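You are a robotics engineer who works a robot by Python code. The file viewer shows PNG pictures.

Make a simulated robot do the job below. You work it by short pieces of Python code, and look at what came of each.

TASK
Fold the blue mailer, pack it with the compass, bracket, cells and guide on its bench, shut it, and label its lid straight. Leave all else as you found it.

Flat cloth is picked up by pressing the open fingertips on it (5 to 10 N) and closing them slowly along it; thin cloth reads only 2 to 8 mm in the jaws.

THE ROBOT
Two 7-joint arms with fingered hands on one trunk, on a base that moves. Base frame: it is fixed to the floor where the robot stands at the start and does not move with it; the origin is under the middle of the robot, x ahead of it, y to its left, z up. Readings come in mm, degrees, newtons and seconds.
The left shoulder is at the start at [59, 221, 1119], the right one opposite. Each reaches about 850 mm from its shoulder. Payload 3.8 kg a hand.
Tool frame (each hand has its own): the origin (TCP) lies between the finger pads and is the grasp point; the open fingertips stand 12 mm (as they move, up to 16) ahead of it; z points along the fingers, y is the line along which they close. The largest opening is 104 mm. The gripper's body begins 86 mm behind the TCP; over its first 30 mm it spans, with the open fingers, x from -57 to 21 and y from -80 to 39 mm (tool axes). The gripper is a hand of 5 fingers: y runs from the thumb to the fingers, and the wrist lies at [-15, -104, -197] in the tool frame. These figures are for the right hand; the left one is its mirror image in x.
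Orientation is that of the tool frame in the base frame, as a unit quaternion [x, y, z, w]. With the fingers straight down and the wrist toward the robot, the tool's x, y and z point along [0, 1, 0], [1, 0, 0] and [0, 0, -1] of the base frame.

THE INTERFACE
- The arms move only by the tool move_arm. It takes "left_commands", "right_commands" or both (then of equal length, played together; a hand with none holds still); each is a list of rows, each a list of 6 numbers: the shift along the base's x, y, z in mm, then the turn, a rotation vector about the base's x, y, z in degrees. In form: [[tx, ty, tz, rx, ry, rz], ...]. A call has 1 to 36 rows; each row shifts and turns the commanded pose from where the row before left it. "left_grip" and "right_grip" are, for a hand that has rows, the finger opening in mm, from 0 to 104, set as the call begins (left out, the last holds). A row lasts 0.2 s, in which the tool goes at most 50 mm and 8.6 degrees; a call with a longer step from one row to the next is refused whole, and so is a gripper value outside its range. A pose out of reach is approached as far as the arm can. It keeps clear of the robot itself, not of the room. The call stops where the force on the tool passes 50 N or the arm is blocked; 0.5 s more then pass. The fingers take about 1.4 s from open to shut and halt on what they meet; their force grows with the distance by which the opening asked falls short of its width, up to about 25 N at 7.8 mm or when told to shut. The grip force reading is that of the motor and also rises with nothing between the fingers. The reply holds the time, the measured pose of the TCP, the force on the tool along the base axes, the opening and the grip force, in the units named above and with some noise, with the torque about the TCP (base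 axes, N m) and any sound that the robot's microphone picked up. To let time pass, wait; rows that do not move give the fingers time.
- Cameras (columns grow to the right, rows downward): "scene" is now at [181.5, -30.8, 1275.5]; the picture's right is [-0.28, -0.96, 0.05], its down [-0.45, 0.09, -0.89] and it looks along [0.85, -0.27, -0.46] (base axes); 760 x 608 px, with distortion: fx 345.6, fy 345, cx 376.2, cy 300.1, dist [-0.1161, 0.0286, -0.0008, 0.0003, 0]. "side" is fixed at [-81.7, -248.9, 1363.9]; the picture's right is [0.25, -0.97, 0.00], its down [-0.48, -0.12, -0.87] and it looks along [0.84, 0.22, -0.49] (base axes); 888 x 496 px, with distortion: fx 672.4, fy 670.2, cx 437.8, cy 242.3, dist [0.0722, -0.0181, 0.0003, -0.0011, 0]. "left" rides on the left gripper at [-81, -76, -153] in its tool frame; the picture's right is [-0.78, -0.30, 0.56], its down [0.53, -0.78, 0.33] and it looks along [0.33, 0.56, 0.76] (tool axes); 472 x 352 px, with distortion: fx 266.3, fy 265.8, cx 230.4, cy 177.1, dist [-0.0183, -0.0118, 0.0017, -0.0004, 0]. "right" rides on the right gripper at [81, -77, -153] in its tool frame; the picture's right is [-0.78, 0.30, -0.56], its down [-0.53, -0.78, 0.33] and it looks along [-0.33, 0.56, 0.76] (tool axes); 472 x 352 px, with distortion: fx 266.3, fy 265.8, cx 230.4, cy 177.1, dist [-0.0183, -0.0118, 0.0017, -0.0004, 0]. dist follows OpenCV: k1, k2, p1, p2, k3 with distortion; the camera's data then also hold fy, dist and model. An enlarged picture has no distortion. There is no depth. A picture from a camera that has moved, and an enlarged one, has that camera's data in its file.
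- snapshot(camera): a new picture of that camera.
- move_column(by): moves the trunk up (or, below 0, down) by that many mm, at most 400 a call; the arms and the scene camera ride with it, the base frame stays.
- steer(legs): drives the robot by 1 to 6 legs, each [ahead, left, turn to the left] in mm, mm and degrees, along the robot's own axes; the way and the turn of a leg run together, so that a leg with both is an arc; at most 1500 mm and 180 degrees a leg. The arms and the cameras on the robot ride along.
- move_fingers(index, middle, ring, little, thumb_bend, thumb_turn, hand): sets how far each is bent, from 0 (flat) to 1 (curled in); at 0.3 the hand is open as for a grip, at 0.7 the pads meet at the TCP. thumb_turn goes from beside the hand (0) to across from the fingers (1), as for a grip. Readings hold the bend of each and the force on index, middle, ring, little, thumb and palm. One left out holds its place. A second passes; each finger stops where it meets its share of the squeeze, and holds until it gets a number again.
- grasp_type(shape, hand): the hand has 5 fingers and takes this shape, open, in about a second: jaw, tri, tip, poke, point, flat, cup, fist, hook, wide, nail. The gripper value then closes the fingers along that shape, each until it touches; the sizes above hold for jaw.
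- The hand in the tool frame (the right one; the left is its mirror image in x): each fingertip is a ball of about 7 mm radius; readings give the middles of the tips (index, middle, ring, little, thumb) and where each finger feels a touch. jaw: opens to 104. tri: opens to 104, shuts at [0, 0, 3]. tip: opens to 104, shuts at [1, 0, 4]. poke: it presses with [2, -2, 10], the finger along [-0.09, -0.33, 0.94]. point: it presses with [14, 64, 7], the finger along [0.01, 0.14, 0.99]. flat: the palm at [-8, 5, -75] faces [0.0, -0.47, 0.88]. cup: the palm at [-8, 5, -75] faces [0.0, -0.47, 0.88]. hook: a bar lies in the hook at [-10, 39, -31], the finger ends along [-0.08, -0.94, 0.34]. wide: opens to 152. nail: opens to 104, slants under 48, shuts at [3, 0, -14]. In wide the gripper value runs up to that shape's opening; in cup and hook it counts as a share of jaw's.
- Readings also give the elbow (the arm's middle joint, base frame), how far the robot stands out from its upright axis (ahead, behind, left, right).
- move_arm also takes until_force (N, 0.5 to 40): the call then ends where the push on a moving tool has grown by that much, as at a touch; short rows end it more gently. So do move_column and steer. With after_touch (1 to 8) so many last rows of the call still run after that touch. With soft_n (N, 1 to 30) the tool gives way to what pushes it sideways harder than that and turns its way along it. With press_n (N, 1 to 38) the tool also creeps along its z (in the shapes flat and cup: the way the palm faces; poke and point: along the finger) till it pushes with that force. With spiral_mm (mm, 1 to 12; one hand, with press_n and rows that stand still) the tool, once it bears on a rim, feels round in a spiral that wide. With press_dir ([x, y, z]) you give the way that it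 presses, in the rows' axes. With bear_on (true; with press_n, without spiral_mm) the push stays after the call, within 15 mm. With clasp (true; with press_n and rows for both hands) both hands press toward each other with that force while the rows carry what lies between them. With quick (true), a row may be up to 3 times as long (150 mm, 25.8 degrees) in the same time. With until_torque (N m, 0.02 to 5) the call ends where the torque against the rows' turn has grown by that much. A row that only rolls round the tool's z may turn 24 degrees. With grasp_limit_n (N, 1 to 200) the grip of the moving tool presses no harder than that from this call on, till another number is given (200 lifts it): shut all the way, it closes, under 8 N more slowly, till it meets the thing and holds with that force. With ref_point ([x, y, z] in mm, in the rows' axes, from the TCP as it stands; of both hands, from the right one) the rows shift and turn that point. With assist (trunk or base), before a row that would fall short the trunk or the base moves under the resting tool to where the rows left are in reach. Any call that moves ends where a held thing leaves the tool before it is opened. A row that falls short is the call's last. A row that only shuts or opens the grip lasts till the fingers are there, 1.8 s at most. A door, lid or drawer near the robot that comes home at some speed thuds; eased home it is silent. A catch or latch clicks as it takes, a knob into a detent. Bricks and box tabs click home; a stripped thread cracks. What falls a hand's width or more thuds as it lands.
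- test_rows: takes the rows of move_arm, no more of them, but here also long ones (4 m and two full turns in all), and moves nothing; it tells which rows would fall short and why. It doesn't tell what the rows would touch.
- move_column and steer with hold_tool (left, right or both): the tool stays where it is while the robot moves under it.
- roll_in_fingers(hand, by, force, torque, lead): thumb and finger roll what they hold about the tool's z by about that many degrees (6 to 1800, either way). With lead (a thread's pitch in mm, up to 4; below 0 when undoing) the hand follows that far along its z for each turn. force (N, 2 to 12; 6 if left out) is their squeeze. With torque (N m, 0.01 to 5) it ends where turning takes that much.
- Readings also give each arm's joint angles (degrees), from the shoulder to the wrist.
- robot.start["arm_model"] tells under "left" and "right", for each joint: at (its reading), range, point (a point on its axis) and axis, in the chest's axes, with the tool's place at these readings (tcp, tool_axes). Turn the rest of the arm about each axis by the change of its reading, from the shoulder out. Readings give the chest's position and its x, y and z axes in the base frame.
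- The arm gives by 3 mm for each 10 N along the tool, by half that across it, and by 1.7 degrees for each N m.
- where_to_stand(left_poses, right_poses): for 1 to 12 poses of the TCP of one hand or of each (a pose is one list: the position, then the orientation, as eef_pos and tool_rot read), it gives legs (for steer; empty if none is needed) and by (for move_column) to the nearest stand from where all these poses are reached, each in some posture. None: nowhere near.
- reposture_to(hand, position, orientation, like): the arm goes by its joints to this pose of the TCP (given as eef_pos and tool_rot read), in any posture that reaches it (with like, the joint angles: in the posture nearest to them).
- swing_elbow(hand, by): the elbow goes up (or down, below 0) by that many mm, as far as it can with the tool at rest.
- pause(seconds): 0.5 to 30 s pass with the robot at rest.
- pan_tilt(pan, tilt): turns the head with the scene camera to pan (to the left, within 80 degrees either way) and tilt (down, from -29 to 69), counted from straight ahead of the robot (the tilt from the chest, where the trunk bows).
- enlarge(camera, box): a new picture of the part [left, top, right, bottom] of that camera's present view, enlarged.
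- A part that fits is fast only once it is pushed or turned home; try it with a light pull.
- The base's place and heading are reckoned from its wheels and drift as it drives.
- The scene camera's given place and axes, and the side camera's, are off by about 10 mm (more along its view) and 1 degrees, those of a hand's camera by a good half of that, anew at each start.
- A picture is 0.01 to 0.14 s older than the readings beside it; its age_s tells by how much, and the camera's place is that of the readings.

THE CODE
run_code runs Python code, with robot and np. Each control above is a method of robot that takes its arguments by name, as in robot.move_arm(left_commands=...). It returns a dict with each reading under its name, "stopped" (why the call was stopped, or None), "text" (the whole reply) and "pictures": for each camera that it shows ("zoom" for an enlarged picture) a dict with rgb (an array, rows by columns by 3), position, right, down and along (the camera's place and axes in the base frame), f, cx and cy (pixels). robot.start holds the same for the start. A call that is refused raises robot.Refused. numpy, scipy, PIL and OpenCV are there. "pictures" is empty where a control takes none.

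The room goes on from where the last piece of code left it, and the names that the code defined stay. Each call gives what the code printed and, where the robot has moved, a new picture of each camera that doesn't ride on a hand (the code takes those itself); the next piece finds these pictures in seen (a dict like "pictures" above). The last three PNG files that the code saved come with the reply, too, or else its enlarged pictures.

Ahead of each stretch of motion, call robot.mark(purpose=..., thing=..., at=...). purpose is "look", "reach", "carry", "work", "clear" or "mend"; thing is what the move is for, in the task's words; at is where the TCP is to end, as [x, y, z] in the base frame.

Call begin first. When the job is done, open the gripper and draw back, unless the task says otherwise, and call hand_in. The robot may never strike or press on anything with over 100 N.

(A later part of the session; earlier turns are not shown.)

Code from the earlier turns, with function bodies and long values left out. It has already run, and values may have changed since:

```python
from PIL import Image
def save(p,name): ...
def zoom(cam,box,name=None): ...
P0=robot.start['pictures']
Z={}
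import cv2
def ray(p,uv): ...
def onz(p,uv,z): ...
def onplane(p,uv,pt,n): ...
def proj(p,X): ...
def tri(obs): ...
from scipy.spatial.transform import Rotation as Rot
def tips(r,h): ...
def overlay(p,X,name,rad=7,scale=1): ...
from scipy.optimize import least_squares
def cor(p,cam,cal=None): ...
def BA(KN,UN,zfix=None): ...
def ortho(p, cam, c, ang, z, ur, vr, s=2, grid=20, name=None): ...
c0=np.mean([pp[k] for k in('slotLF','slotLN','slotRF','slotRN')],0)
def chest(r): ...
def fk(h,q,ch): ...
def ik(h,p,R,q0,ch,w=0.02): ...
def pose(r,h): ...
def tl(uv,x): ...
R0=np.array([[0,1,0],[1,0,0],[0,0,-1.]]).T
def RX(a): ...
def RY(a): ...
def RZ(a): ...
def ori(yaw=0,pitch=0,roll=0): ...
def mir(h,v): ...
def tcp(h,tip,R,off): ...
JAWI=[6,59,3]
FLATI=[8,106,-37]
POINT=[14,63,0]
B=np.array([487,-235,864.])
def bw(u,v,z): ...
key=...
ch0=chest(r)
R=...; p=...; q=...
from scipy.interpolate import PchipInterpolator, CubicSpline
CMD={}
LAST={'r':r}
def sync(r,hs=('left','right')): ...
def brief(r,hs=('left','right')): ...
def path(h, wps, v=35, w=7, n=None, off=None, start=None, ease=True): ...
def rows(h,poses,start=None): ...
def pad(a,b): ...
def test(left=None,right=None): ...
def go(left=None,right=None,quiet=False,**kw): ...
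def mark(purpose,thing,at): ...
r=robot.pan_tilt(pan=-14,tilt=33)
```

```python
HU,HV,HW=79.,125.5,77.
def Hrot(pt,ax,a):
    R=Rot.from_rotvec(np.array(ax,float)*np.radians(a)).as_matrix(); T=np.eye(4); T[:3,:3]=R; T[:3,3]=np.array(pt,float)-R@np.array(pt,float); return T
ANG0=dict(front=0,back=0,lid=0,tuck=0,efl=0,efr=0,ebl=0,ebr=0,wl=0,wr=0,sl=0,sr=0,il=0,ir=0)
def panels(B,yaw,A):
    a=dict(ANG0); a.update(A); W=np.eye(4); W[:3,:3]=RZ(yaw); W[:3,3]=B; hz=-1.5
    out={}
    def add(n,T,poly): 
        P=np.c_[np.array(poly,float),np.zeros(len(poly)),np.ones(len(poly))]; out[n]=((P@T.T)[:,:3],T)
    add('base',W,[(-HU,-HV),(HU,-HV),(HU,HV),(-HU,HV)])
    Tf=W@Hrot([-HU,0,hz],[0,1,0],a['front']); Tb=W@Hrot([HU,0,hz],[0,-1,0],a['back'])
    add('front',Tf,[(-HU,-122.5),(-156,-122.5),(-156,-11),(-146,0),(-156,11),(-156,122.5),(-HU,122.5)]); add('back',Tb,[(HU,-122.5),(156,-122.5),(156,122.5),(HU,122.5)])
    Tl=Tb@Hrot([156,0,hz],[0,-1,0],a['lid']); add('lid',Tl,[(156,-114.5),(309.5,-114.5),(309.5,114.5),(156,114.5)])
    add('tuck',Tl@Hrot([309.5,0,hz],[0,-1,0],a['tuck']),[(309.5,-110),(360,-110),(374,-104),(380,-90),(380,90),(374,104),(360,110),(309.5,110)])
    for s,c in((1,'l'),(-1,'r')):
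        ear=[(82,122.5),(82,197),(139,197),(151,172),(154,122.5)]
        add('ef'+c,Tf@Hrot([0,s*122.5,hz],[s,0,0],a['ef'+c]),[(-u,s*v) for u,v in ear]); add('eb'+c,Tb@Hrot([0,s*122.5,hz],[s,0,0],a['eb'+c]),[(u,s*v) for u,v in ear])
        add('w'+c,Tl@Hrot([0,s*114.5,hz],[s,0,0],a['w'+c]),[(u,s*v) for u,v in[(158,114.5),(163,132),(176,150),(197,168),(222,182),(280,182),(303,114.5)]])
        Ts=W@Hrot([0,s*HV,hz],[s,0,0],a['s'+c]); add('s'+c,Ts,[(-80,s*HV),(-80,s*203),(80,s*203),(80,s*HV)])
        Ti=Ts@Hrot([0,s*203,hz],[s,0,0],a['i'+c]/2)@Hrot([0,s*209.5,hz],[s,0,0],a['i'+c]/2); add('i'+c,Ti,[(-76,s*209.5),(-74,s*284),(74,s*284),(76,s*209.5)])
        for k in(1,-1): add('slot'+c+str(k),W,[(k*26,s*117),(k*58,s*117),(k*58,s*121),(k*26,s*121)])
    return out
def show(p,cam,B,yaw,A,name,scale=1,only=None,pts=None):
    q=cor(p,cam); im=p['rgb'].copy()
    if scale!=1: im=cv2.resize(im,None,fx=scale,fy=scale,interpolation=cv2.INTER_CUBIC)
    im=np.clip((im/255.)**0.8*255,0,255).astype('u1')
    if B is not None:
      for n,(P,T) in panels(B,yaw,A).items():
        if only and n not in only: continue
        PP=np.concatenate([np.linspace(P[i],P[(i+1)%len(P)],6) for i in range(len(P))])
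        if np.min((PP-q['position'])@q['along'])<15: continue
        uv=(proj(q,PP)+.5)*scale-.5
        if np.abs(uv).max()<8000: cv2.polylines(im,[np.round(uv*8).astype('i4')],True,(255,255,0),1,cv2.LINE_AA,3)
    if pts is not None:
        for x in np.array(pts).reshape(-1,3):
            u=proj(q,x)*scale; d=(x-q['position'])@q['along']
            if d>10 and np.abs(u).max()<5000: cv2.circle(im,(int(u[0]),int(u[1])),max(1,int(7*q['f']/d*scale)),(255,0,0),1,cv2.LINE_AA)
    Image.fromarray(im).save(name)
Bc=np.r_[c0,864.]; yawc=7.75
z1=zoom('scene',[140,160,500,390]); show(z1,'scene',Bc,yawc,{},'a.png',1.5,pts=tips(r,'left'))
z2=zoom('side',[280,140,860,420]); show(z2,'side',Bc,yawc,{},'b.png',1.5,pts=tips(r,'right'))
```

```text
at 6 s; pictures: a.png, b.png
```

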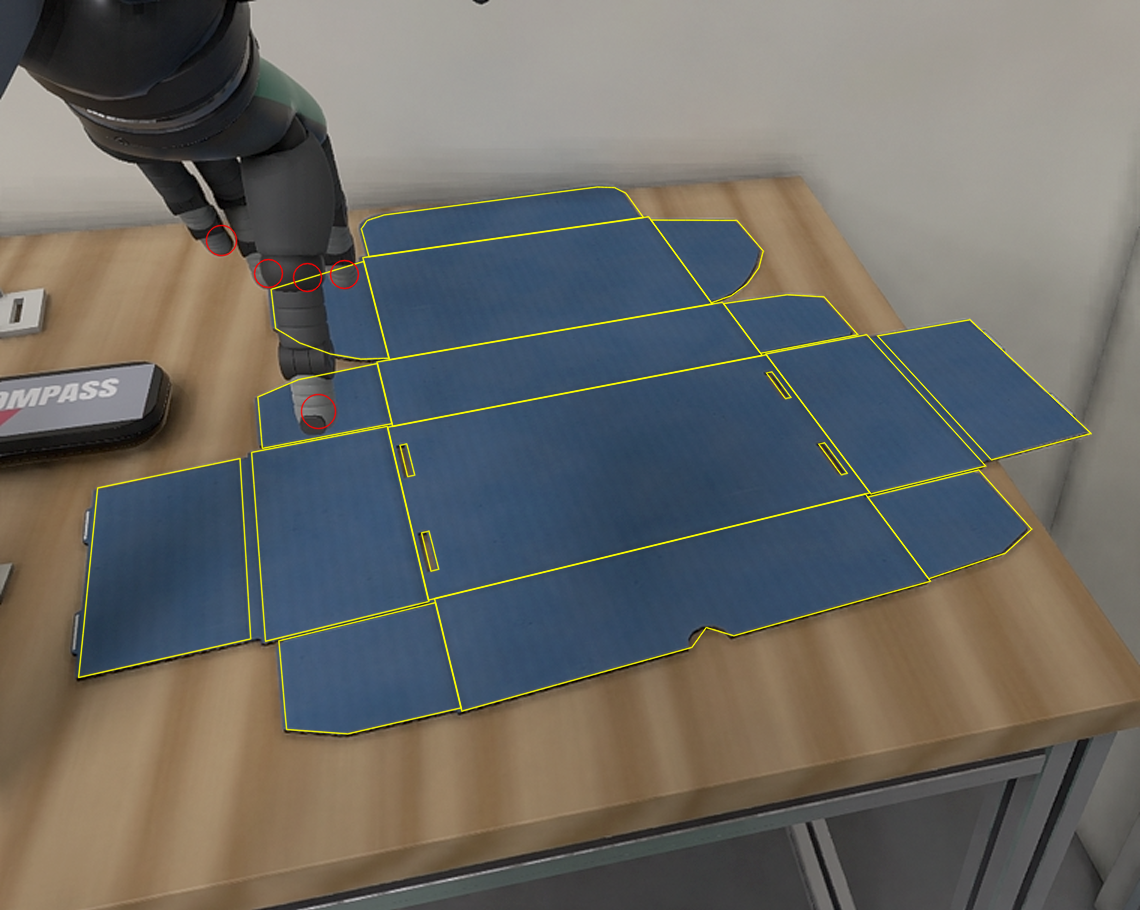

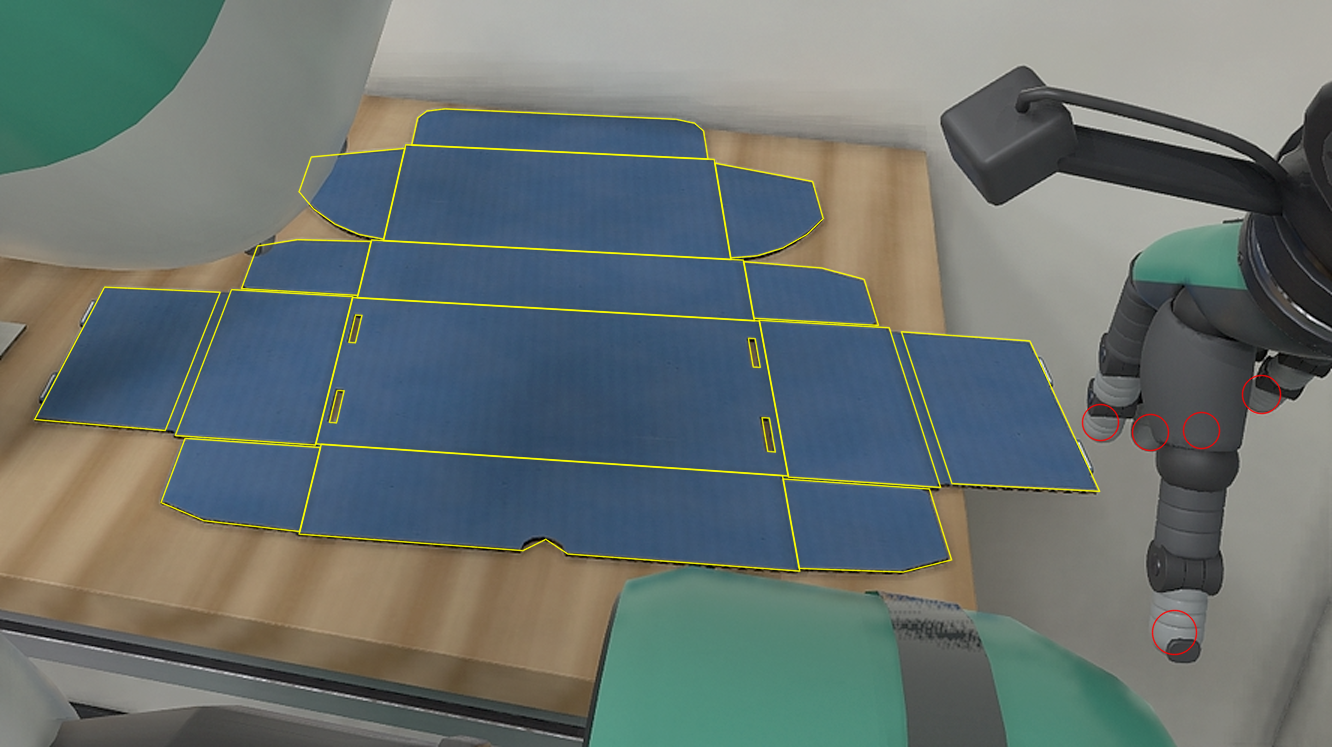

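```python
def bx(u,v,z,B=None,yaw=None):
    B=Bc if B is None else B; yaw=yawc if yaw is None else yaw
    return np.array(B,float)+RZ(yaw)@np.array([u,v,z],float)
pA=bx(-15,25,17); RA=ori(-35+yawc)
tr=path('left',[(pA+[-3,15,45],ori(-22)),(pA,RA)],v=30)
test(left=tr)
mark('reach','blue mailer',pA-[0,0,6])
r=go(left=tr,left_grip=82)
print(tips(r,'left'))
r=go(left=[CMD['left']]*5,press_n=10)
print(tips(r,'left'), r['left_fingertips'])
```

```text
8 rows: every row is in reach
left fingertips at the last pose, as now bent (base frame): [[705.0, -171.0, 878.0], [713.0, -156.0, 877.0], [722.0, -141.0, 881.0], [726.0, -127.0, 900.0], [603.0, -112.0, 879.0]]
t 9.1 stopped: None
  left [656.0, -138.3, 881.0] F [0.2, -0.4, -0.6] M [0.01, -0.02, -0.04] gap 82.6 gf 0.0 ff [0.1, 0.0, 0.0, 0.1, 0.0, 0.1] elb [326. 133. 997.]
  right [397.5, -402.5, 1023.3] F [-0.8, 0.5, -0.2] M [0.02, -0.02, 0.02] gap 103.6 gf 0.0 ff [0.0, 0.1, 0.0, 0.1, 0.0, 0.0] elb [  -5. -565. 1235.]
  extra {"left joints allow a turn about the tool's z of": [50.0, -70.0]}
[[ 695.1 -166.7  876.8]
 [ 702.9 -150.2  877. ]
 [ 711.8 -136.5  881.2]
 [ 720.1 -123.2  896.5]
 [ 612.3 -115.9  878. ]]
left off by [ 1.4  1.3 -7.1]
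t 10.3 stopped: None
  left [657.5, -137.2, 873.9] F [0.4, 1.2, 9.5] M [0.01, -0.05, 0.03] gap 82.1 gf 0.0 ff [0.0, 5.5, 0.1, 0.0, 4.1, 0.0] elb [326. 130. 996.]
  right [395.8, -402.1, 1022.6] F [0.3, -0.1, -0.4] M [-0.03, 0.0, 0.02] gap 103.6 gf 0.1 ff [0.0, 0.0, 0.0, 0.1, 0.0, 0.0] elb [  -1. -564. 1235.]
  extra {'left_mean force': [0.19, 0.54, 4.19], 'left_touch': [None, [7.4, 48.3, 12.0], None, None, [-3.8, -54.9, 9.7]], 'right_mean force': [0.34, 0.07, -0.15], "left joints allow a turn about the tool's z of": [50.0, -70.0]}
[[ 696.7 -165.6  870.2]
 [ 705.1 -149.2  871.2]
 [ 713.3 -135.4  874.6]
 [ 721.4 -122.   890. ]
 [ 613.8 -114.8  870.5]] [[-7.1, 47.8, 4.2], [11.3, 47.7, 3.3], [27.4, 48.7, -0.1], [43.0, 49.9, -15.4], [-0.3, -49.1, 2.9]]
at 10 s; pictures: scene, side
```

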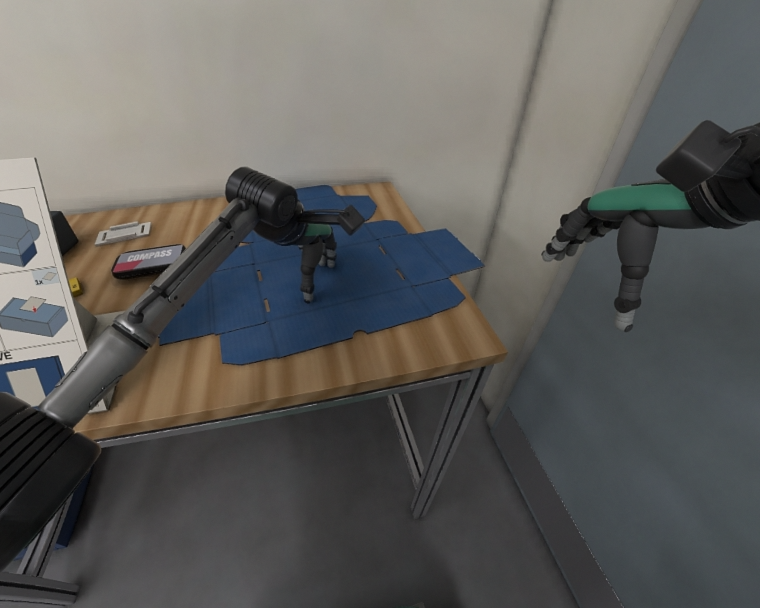

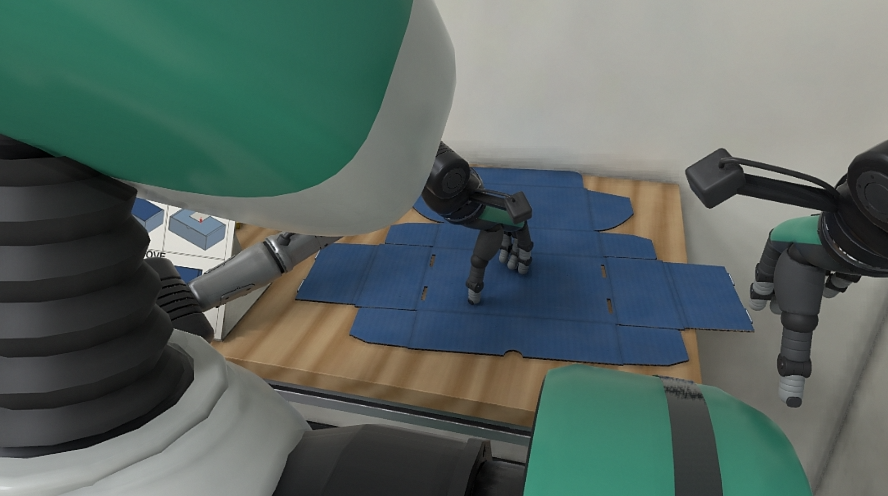

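```python
Z['items3']=zoom('scene',[30,190,200,320],'c.png')
Bc[2]=863.3
Bn=np.array([487,-238,863.3])
p,R=CMD['left']; loc=RZ(-yawc)@(p-Bc)
pe=Bn+loc; Re=RZ(-yawc)@R
tr=path('left',[(pe,Re)],v=18)
test(left=tr)
mark('work','blue mailer',pe)
r=go(left=tr+[tr[-1]],press_n=11,bear_on=True)
Bc=Bn.copy(); yawc=0
z1=zoom('scene',[170,190,620,470]); show(z1,'scene',Bc,yawc,{},'a.png',1.5,pts=tips(r,'left'))
z2=zoom('side',[380,160,888,440]); show(z2,'side',Bc,yawc,{},'b.png',1.5,pts=tips(r,'left'))
```

```text
13 rows: every row is in reach
left fingertips at the last pose, as now bent (base frame): [[508.0, -245.0, 863.0], [517.0, -230.0, 864.0], [528.0, -219.0, 867.0], [537.0, -205.0, 882.0], [432.0, -184.0, 864.0]]
t 13.3 stopped: None
  left [474.5, -212.3, 874.2] F [3.6, 0.1, 12.2] M [-0.22, -0.58, 0.11] gap 82.1 gf 0.1 ff [0.0, 12.2, 0.0, 0.0, 0.0, 0.0] elb [282. 140. 932.]
  right [396.2, -401.7, 1022.6] F [0.0, -0.8, 0.1] M [0.0, 0.03, -0.01] gap 103.6 gf 0.1 ff [0.0, 0.1, 0.0, 0.0, 0.1, 0.0] elb [  -1. -564. 1235.]
  extra {'left_still pressing with': 11, 'left_touch': [None, [10.0, 48.0, 12.0], None, None, None], "left joints allow a turn about the tool's z of": [120.0, -60.0]}
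at 13 s; pictures: scene, side, c.png, a.png, b.png
```

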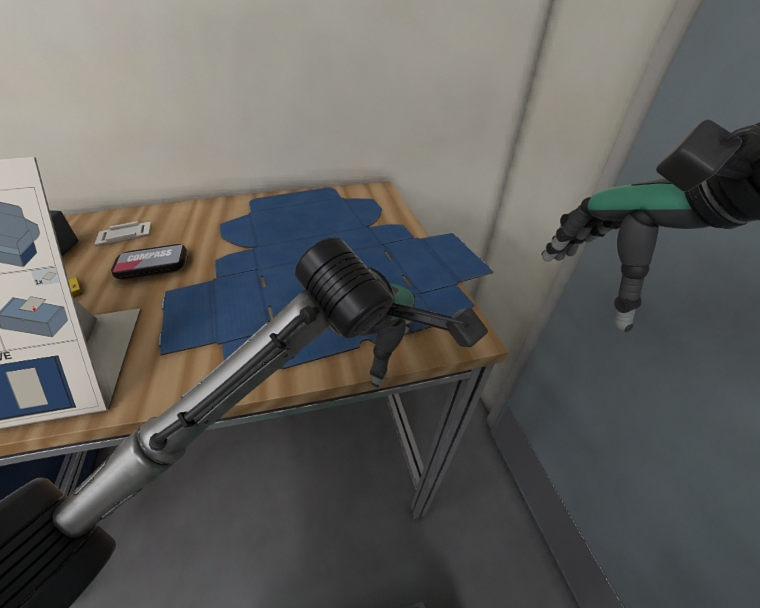

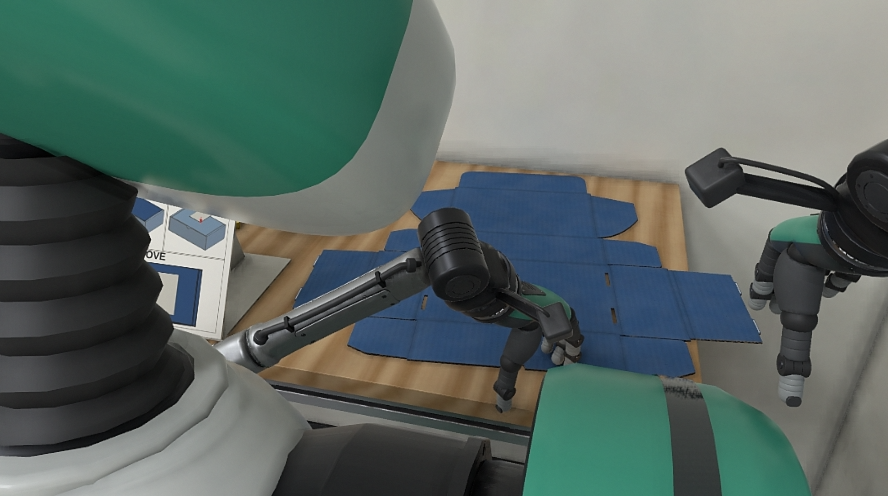

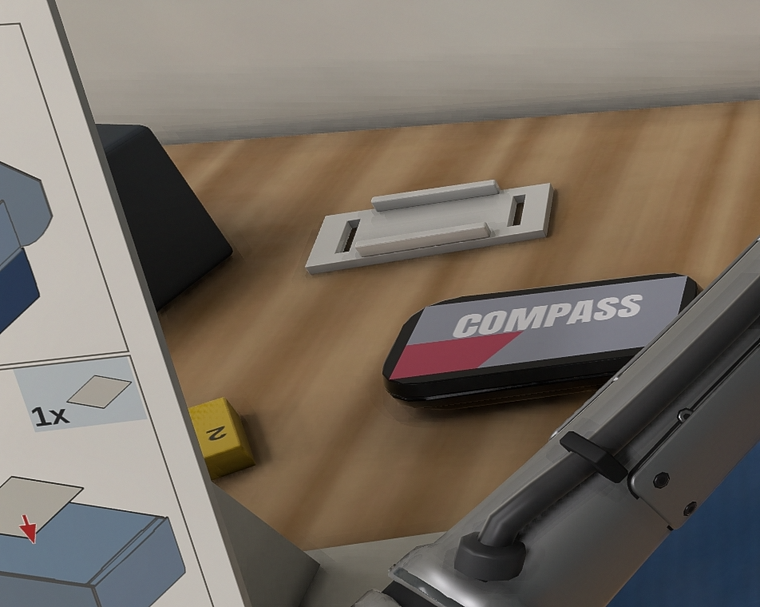

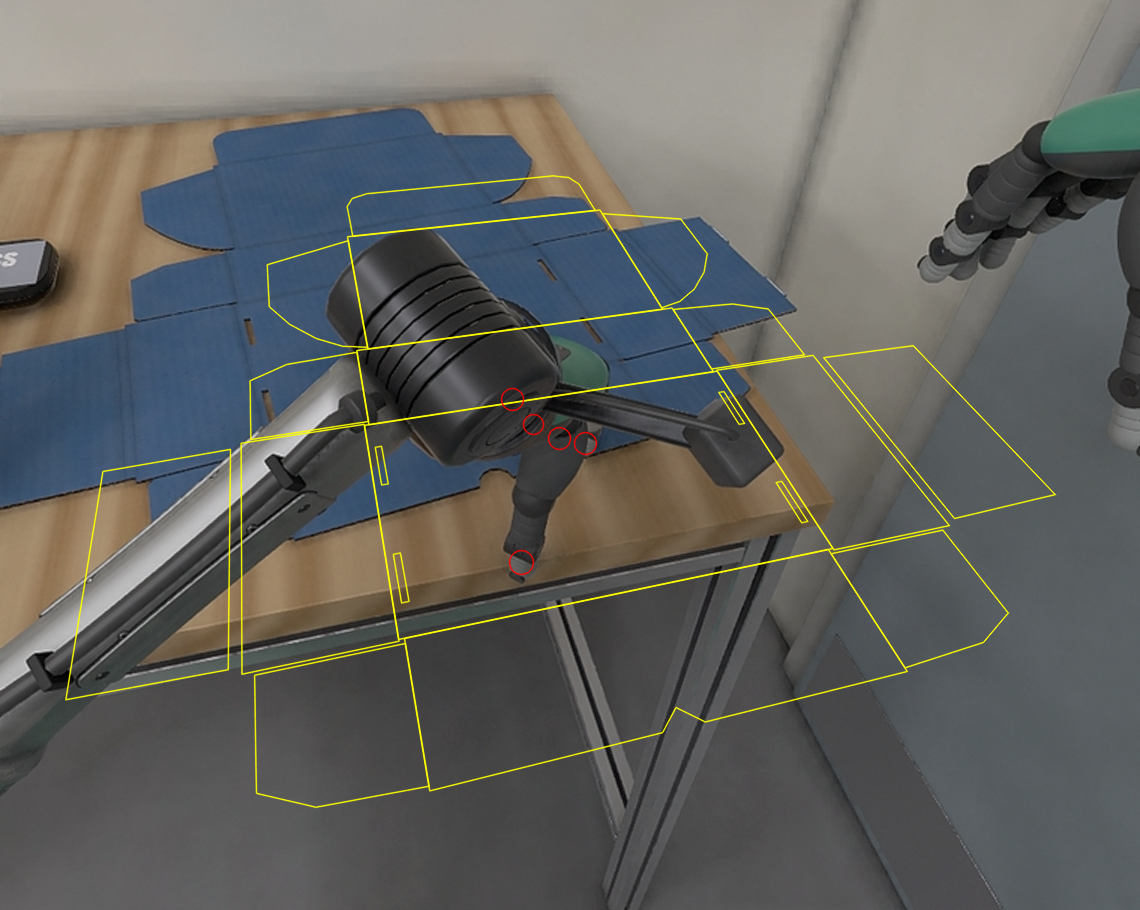

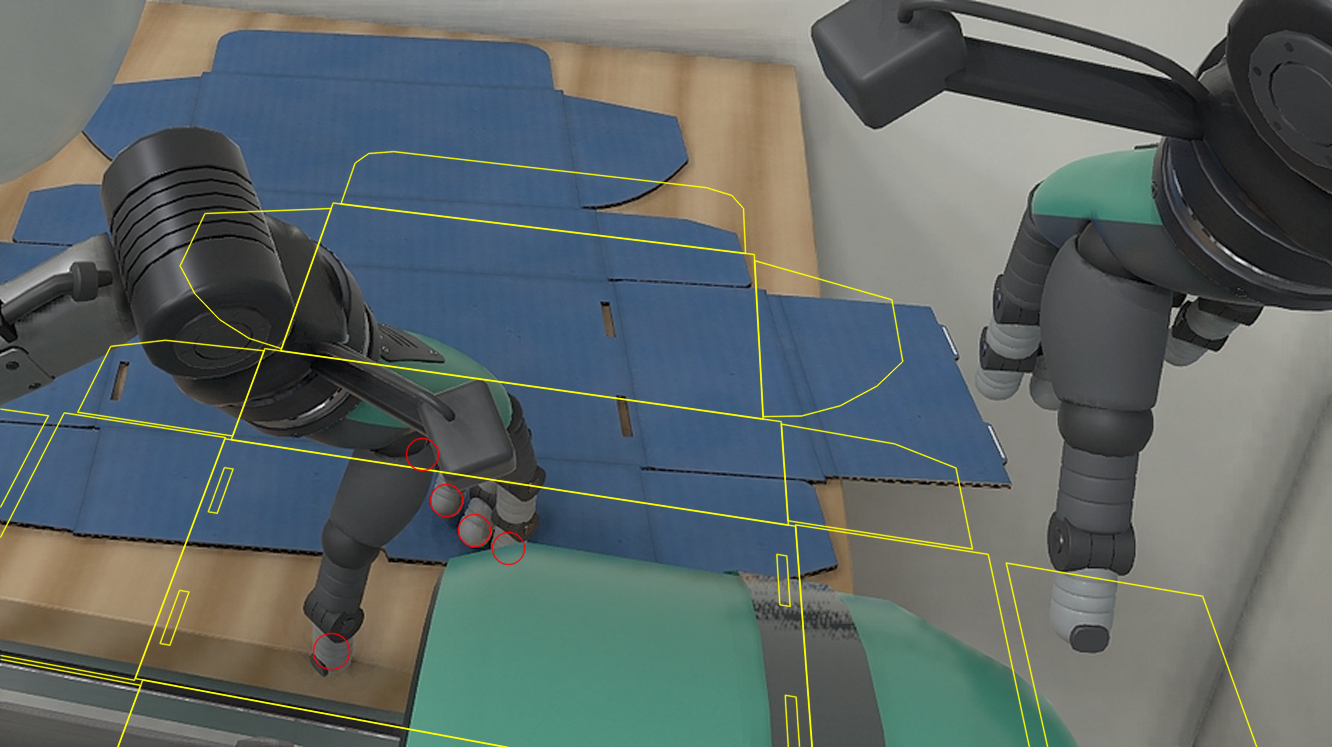

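```python
za=zoom('side',[470,290,610,420],'a.png')
zb=zoom('left',[130,100,300,300],'b.png')
def fitflat(obs,B0,yaw0):
    # obs: (cam,pic,uv,(u,v,z))
    def f(x):
        res=[]
        for c,p,uv,m in obs:
            q=cor(p,c); X=bx(*m,B=[x[0],x[1],B0[2]],yaw=x[2]); v=ray(q,uv)[0]; d=X-q['position']; w=d-(d@v)*v
            res+=[w@q['right'],w@q['down']]
        return np.array(res)
    s=least_squares(f,[B0[0],B0[1],yaw0]); print('fit',s.x,'res',s.fun); return np.array([s.x[0],s.x[1],B0[2]]),s.x[2]
s_=1.5
Bc,yawc=fitflat([('side',z2,(607/s_,319/s_),(42,-119,0)),('side',z2,(625/s_,416/s_),(-42,-119,0)),('side',z2,(120/s_,380/s_),(-42,119,0)),('scene',z1,(547/s_,269/s_),(42,-119,0)),('scene',z1,(250/s_,331/s_),(42,119,0))],Bc,5)
print(r['left_bend'],r['left_fingertips'])
```

```text
fit [ 655.2 -166.3    7.6] res [-0.1 -0.6 -0.5 -0.2 -0.1  0.5 -0.   0.6  0.7 -0.3]
[0.38, 0.39, 0.39, 0.39, 0.38, 0.98] [[-7.2, 48.4, 3.7], [9.7, 47.0, 4.4], [27.4, 48.7, -0.1], [43.0, 49.9, -15.4], [-0.3, -49.1, 2.9]]
at 13 s; pictures: a.png, b.png
```

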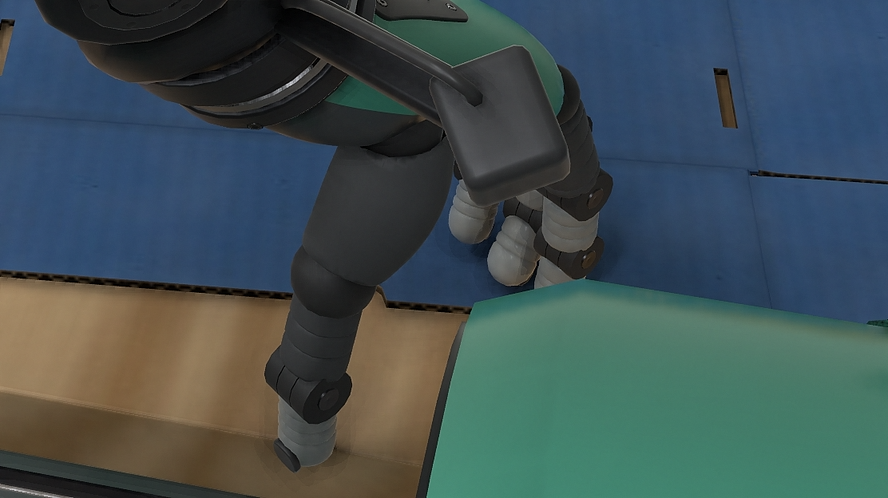

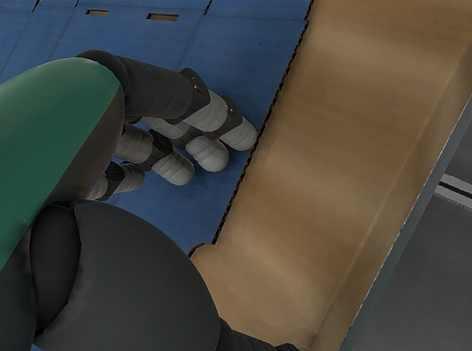

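```python
sync(r,['left'])
p,R=CMD['left']
pA=bx(-20,25,16); RA=ori(-48+yawc)
tr=path('left',[(p+[12,5,22],R),((p+pA)/2+[0,0,32],None),(pA+[-8,-3,14],RA),(pA,RA)],v=35)
test(left=tr)
mark('mend','blue mailer',pA-[0,0,22])
r=go(left=tr,left_grip=104,quiet=True)
r=robot.grasp_type(shape='wide',hand='left'); brief(r,['left']); print(r['left_fingertips'],r['left_bend']); print(tips(r,'left'))
z1=zoom('side',[400,170,640,350],'a.png')
```

```text
8 rows: every row is in reach
left fingertips at the last pose, as now bent (base frame): [[661.0, -181.0, 866.0], [672.0, -167.0, 865.0], [684.0, -156.0, 869.0], [695.0, -144.0, 884.0], [592.0, -112.0, 869.0]]
t 16.6 stopped: None
  left [630.2, -145.3, 873.0] F [0.5, -1.1, 0.0] M [0.0, 0.01, -0.02] gap 150.3 gf 0.1 ff [0.0, 0.0, 0.0, 0.0, 0.0, 0.0] elb [319. 133. 987.]
[[-6.4, 82.1, -14.1], [11.2, 81.0, -11.3], [28.8, 80.5, -15.4], [44.8, 75.2, -34.7], [-2.7, -82.9, -13.6]] [0.14, 0.17, 0.15, 0.03, 0.0, 1.0]
[[ 688.5 -203.9  885. ]
 [ 699.1 -189.9  882. ]
 [ 710.3 -176.3  886. ]
 [ 717.3 -160.9  905.3]
 [ 566.1  -93.3  888.8]]
at 17 s; pictures: scene, side, a.png
```

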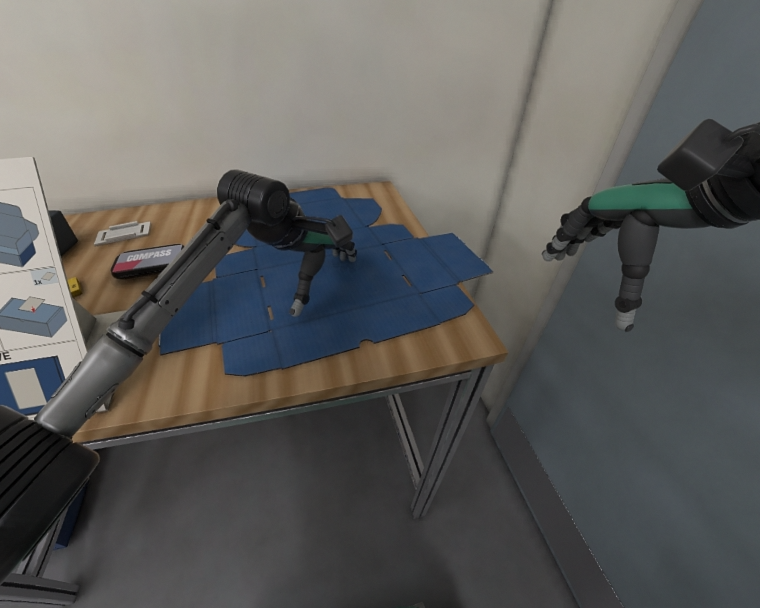

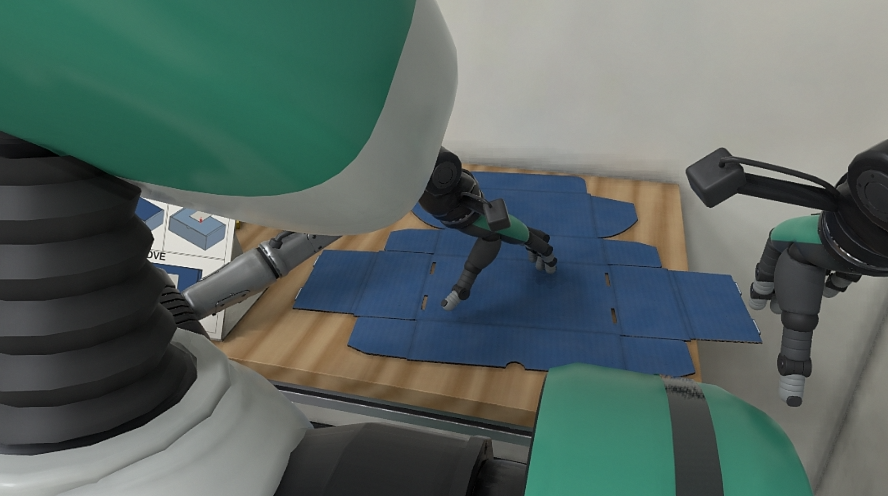

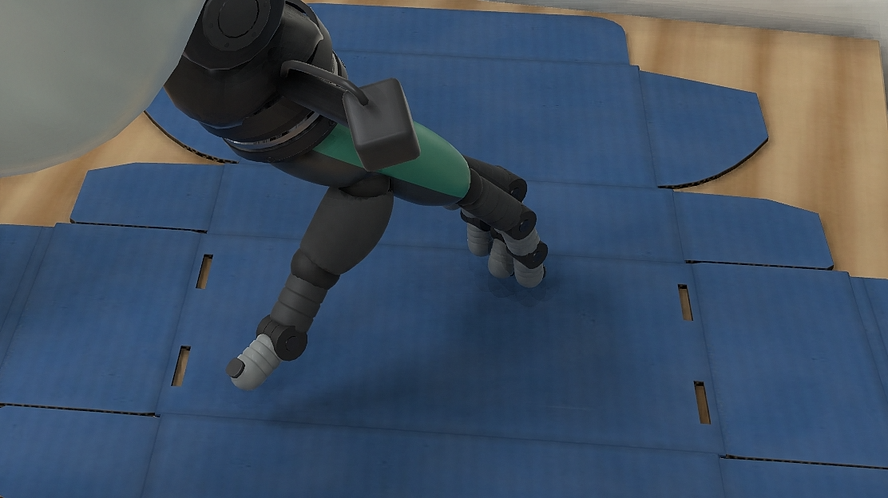

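```python
sync(r,['left'])
pA=bx(-12,25,-3); RA=ori(-54+yawc)
tr=path('left',[(pA,RA)],v=12,w=3)
mark('reach','blue mailer',pA-[0,0,4])
r=go(left=tr,quiet=True)
r=go(left=[CMD['left']]*4,press_n=10)
print(r['left_fingertips'],r['left_bend'],r['left_tool_rot']); print((tips(r,'left')-Bc)@RZ(yawc))
```

```text
left off by [-1.   0.8 -5.9]
t 19.1 stopped: None
  left [639.0, -142.3, 854.4] F [-1.0, 1.2, 9.0] M [-0.15, -0.21, 0.06] gap 151.6 gf 0.0 ff [0.0, 5.8, 0.0, 0.0, 3.4, 0.0] elb [319. 138. 979.]
  right [397.1, -401.1, 1023.3] F [-0.8, 0.8, 0.0] M [-0.03, 0.01, -0.02] gap 103.6 gf 0.0 ff [0.0, 0.0, 0.0, 0.1, 0.1, 0.0] elb [  -2. -564. 1232.]
  extra {'left_mean force': [-0.67, 0.7, 6.09], 'left_touch': [None, [9.1, 88.8, -6.9], None, None, [0.3, -84.4, -9.6]], 'right_mean force': [-0.1, -0.28, 0.2], "left joints allow a turn about the tool's z of": [40.0, -90.0]}
[[-5.7, 83.3, -14.3], [11.7, 84.3, -13.7], [27.4, 83.9, -16.8], [46.1, 78.1, -36.8], [-0.2, -83.5, -15.3]] [0.14, 0.15, 0.13, 0.0, 0.0, 1.0] [0.928, 0.373, 0.004, 0.005]
[[ 31.6 -44.5   6.4]
 [ 46.2 -35.    5.9]
 [ 58.6 -25.4   9. ]
 [ 70.1  -9.5  29. ]
 [-62.5  93.3   5.4]]
at 19 s; pictures: scene, side
```

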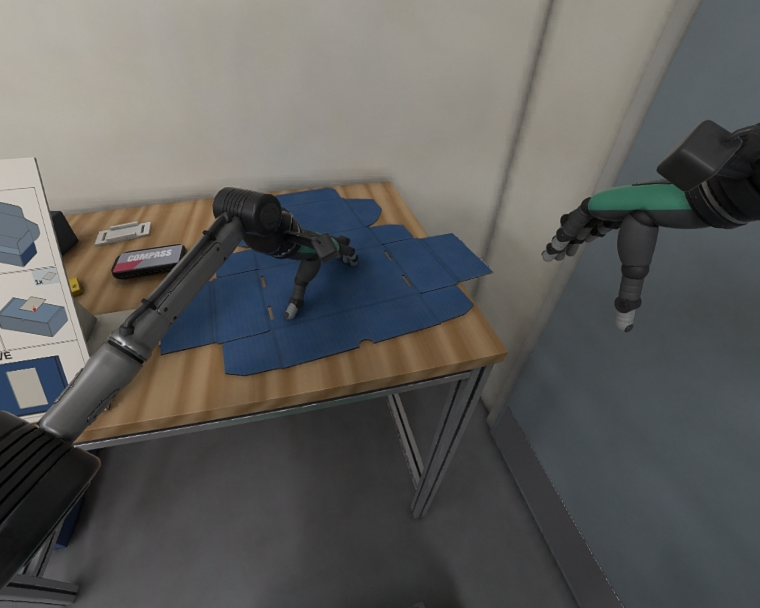

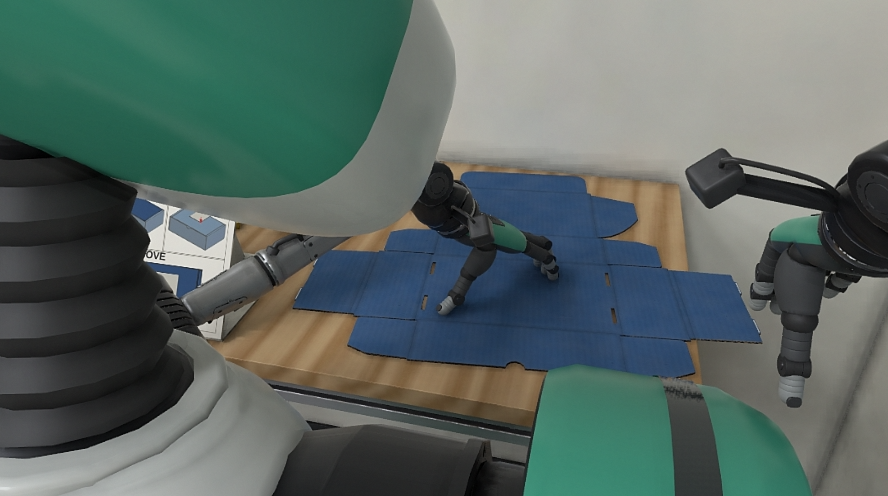

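```python
mark('mend','blue mailer',bx(-27,35,-14))
r=robot.move_fingers(index=0.07,middle=0.08,ring=0.06,little=0.0,hand='left'); brief(r,['left']); print(r['left_fingertips'],r['left_bend'],r['left_tool_rot']); print((tips(r,'left')-Bc)@RZ(yawc))
```

```text
t 20.1 stopped: None
  left [638.8, -143.1, 855.8] F [-2.4, 3.3, 10.8] M [-0.52, -0.63, 0.11] gap 150.9 gf 6.1 ff [0.3, 9.5, 0.1, 0.1, 1.5, 0.0] elb [318. 137. 977.]
  extra {'left_mean force': [-0.57, 1.88, 10.32], 'left_touch': [None, [8.9, 92.0, -2.9], None, None, [0.4, -83.1, -8.7]], 'right_mean force': [-0.19, -0.39, 0.21]}
[[-13.2, 81.7, -10.6], [10.2, 87.1, -9.1], [32.6, 80.9, -9.2], [52.9, 76.2, -37.2], [-0.2, -83.5, -15.3]] [0.14, 0.13, 0.15, 0.0, 0.0, 1.0] [0.928, 0.374, 0.007, 0.013]
[[ 24.3 -48.2   5.4]
 [ 46.4 -38.7   4.2]
 [ 60.8 -20.5   4.2]
 [ 73.8  -4.   32.1]
 [-63.1  92.7   5.3]]
at 20 s; pictures: scene, side
```

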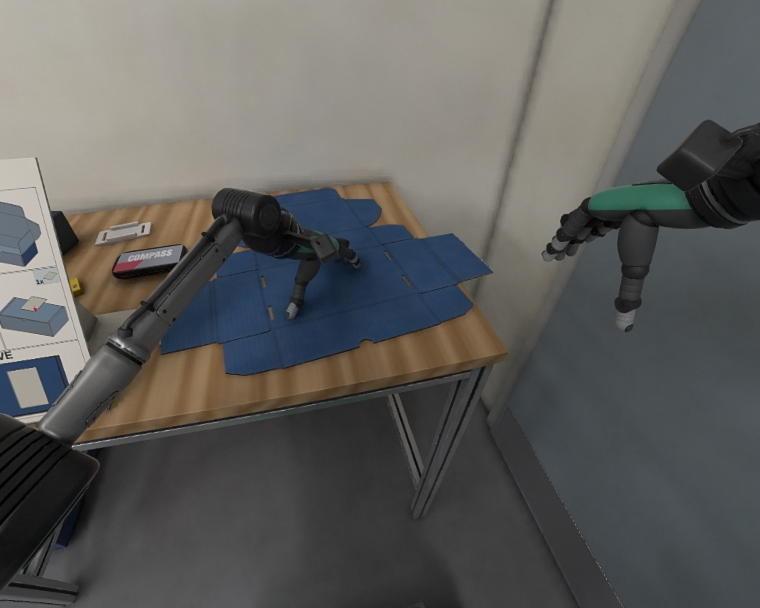

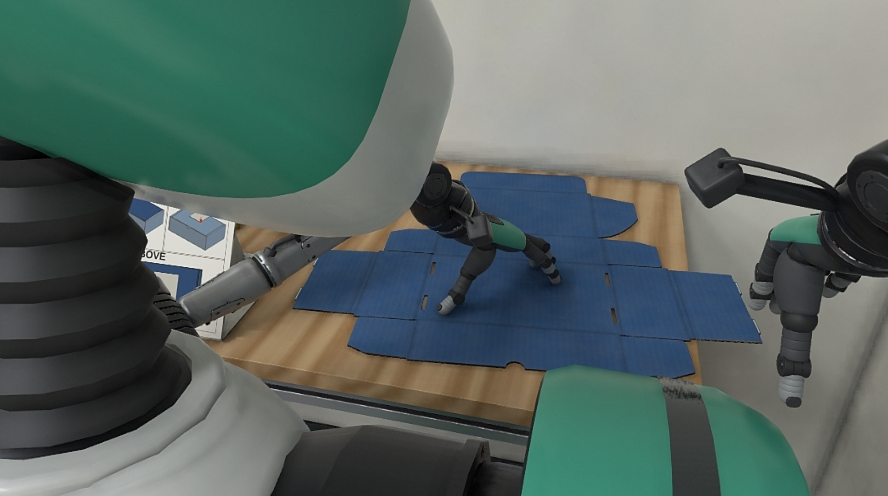

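```python
sync(r,['left'])
p,R=CMD['left']
pA=bx(-27,35,6); RA=ori(-62+yawc,3.5)
tr=path('left',[(p+[-2,1,14],R),(pA+[0,0,4],RA)],v=12,w=3)
r=go(left=tr,quiet=True)
r=robot.move_fingers(index=0.07,middle=0.08,ring=0.06,little=0.0,hand='left'); brief(r,['left']); print(r['left_fingertips'],r['left_bend'],r['left_tool_rot']); print((tips(r,'left')-Bc)@RZ(yawc))
z1=zoom('side',[400,170,640,350],'a.png')
```

```text
t 22.4 stopped: None
  left [639.5, -142.3, 857.1] F [-0.4, -0.4, -0.2] M [0.03, 0.01, 0.02] gap 157.9 gf 0.1 ff [0.0, 0.0, 0.0, 0.0, 0.0, 0.0] elb [319. 136. 986.]
  extra {'left_mean force': [0.09, -0.22, 1.6], 'right_mean force': [-0.1, 0.07, -0.23]}
[[-9.9, 89.3, -16.1], [10.3, 97.7, -13.3], [31.8, 91.2, -17.5], [52.9, 76.2, -37.2], [-0.2, -83.5, -15.3]] [0.07, 0.06, 0.06, 0.0, 0.0, 1.0] [0.929, 0.369, 0.002, -0.002]
[[ 31.7 -52.4   9.6]
 [ 53.  -47.5   6.9]
 [ 66.7 -29.6  11.3]
 [ 75.   -5.2  31.1]
 [-61.3  93.5   9.3]]
at 22 s; pictures: scene, side, a.png
```

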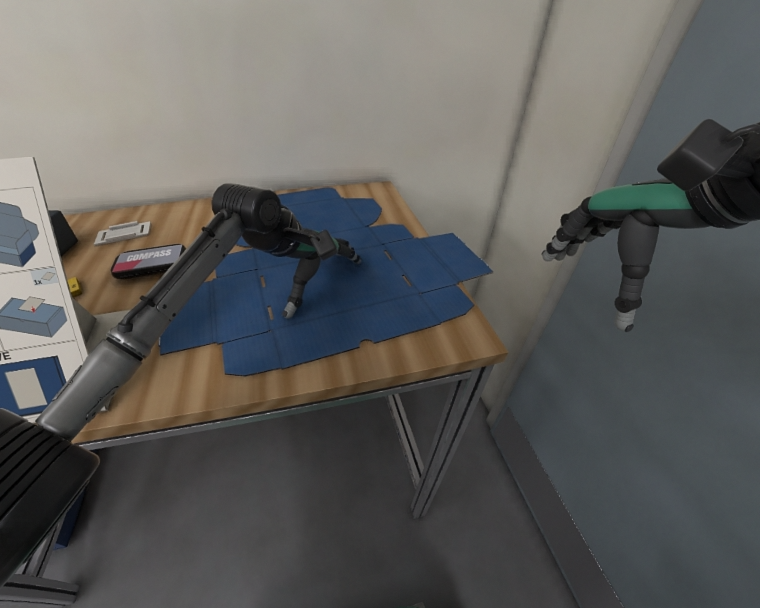

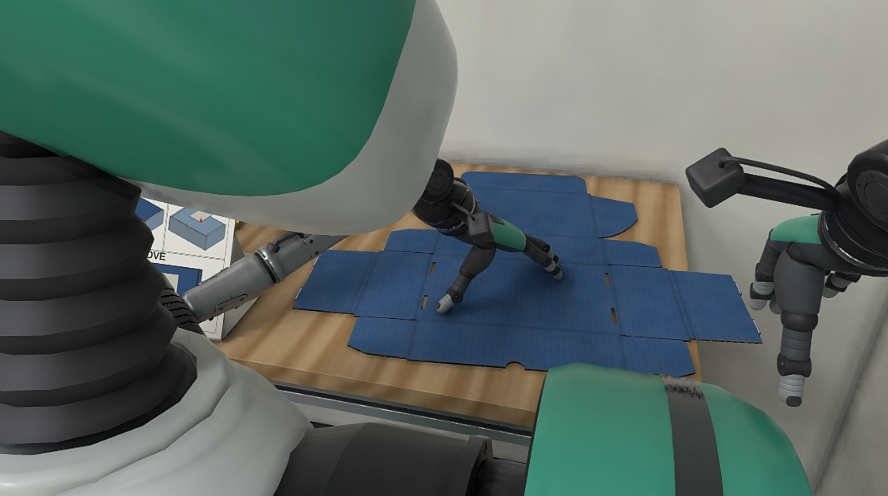

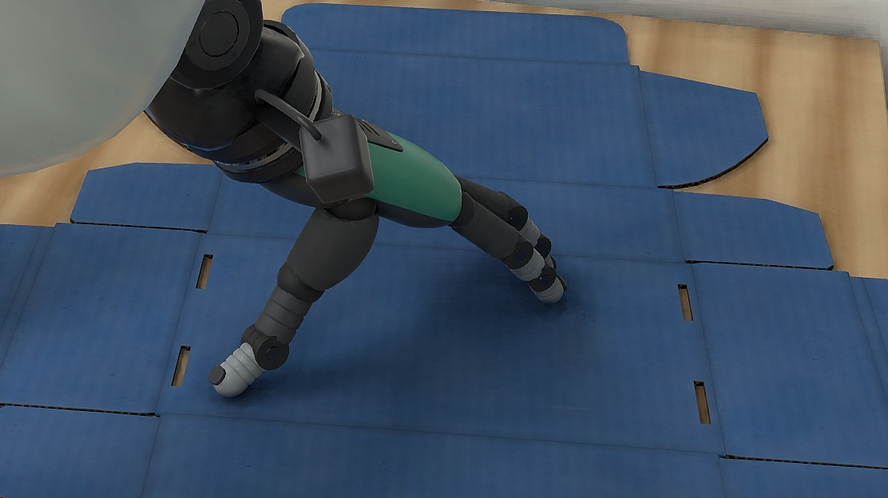

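```python
def go(left=None,right=None,quiet=False,**kw):
    if left and right: left,right=pad(left,right)
    d={h:x for h,x in(('left',left),('right',right)) if x}
    r=robot.move_arm(**{h+'_commands':rows(h,x) for h,x in d.items()},**kw); LAST['r']=r
    for h,x in d.items():
        e=np.linalg.norm(np.array(r[h+'_eef_pos'])-x[-1][0])
        if r['stopped'] or 'press_n' in kw or 'soft_n' in kw or e>8: CMD[h]=pose(r,h)
        else: CMD[h]=x[-1]
        if e>3: print(h,'off by',np.array(r[h+'_eef_pos'])-x[-1][0])
    if not quiet or r['stopped']: brief(r)
    return r
def inbox(X): return (np.array(X)-Bc)@RZ(yawc)
sync(r,['left'])
p,R=CMD['left']
pA=bx(-28,35,-6); RA=ori(-62+yawc,0)
tr=path('left',[((p+pA)/2+[0,0,6],None),(pA,RA)],v=12,w=4)
r=go(left=tr,quiet=True)
assert not r['stopped']
r=go(left=[CMD['left']]*3,press_n=10); print(inbox(tips(r,'left')))
p,R=CMD['left']; d=np.array([-168,-72,0.])*0.2
mark('work','blue mailer',p+d)
r=go(left=path('left',[(p+d,R)],v=10),press_n=10); print(inbox(tips(r,'left')))
z2=zoom('side',[380,160,888,440]); show(z2,'side',Bc+d,yawc,{},'b.png',1.5,pts=tips(r,'left'))
```

```text
t 25.1 stopped: None
  left [621.7, -135.7, 856.2] F [-0.4, 1.9, 6.0] M [-0.33, -0.31, -0.07] gap 158.0 gf 2.9 ff [0.0, 5.4, 0.0, 0.1, 1.2, 0.1] elb [312. 149. 972.]
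  right [395.6, -402.3, 1024.9] F [0.8, -0.2, 0.1] M [0.0, 0.0, -0.03] gap 103.6 gf 0.1 ff [0.0, 0.0, 0.0, 0.0, 0.0, 0.0] elb [  -2. -564. 1232.]
  extra {'left_mean force': [0.06, 1.37, 4.3], 'left_touch': [None, [12.3, 97.5, -6.0], None, None, [0.2, -84.7, -8.3]], 'right_mean force': [-0.06, 0.21, 0.01], "left joints allow a turn about the tool's z of": [40.0, -110.0]}
[[  4.  -48.5  10.1]
 [ 26.9 -45.2   5.6]
 [ 41.7 -30.5  11.6]
 [ 53.1  -7.2  31.1]
 [-68.7 108.6   7.1]]
t 26.8 stopped: None
  left [587.4, -151.8, 854.9] F [0.5, 0.2, 10.1] M [-0.2, -0.26, -0.43] gap 158.0 gf 5.3 ff [0.0, 6.3, 0.0, 0.0, 3.7, 0.0] elb [303. 155. 956.]
  right [395.2, -402.5, 1024.9] F [-0.5, 0.4, -1.0] M [0.0, -0.02, -0.01] gap 103.6 gf 0.0 ff [0.1, 0.1, 0.1, 0.0, 0.0, 0.0] elb [  -2. -564. 1232.]
  extra {'left_touch': [None, [16.8, 96.7, -5.5], None, None, [4.4, -84.3, -8.8]], "left joints allow a turn about the tool's z of": [50.0, -110.0]}
[[ -33.1  -60.2    9.3]
 [  -5.   -55.5    4. ]
 [   4.8  -42.6   10.9]
 [  16.3  -19.3   30.4]
 [-100.3   99.5    5.5]]
at 27 s; pictures: scene, side, b.png
```

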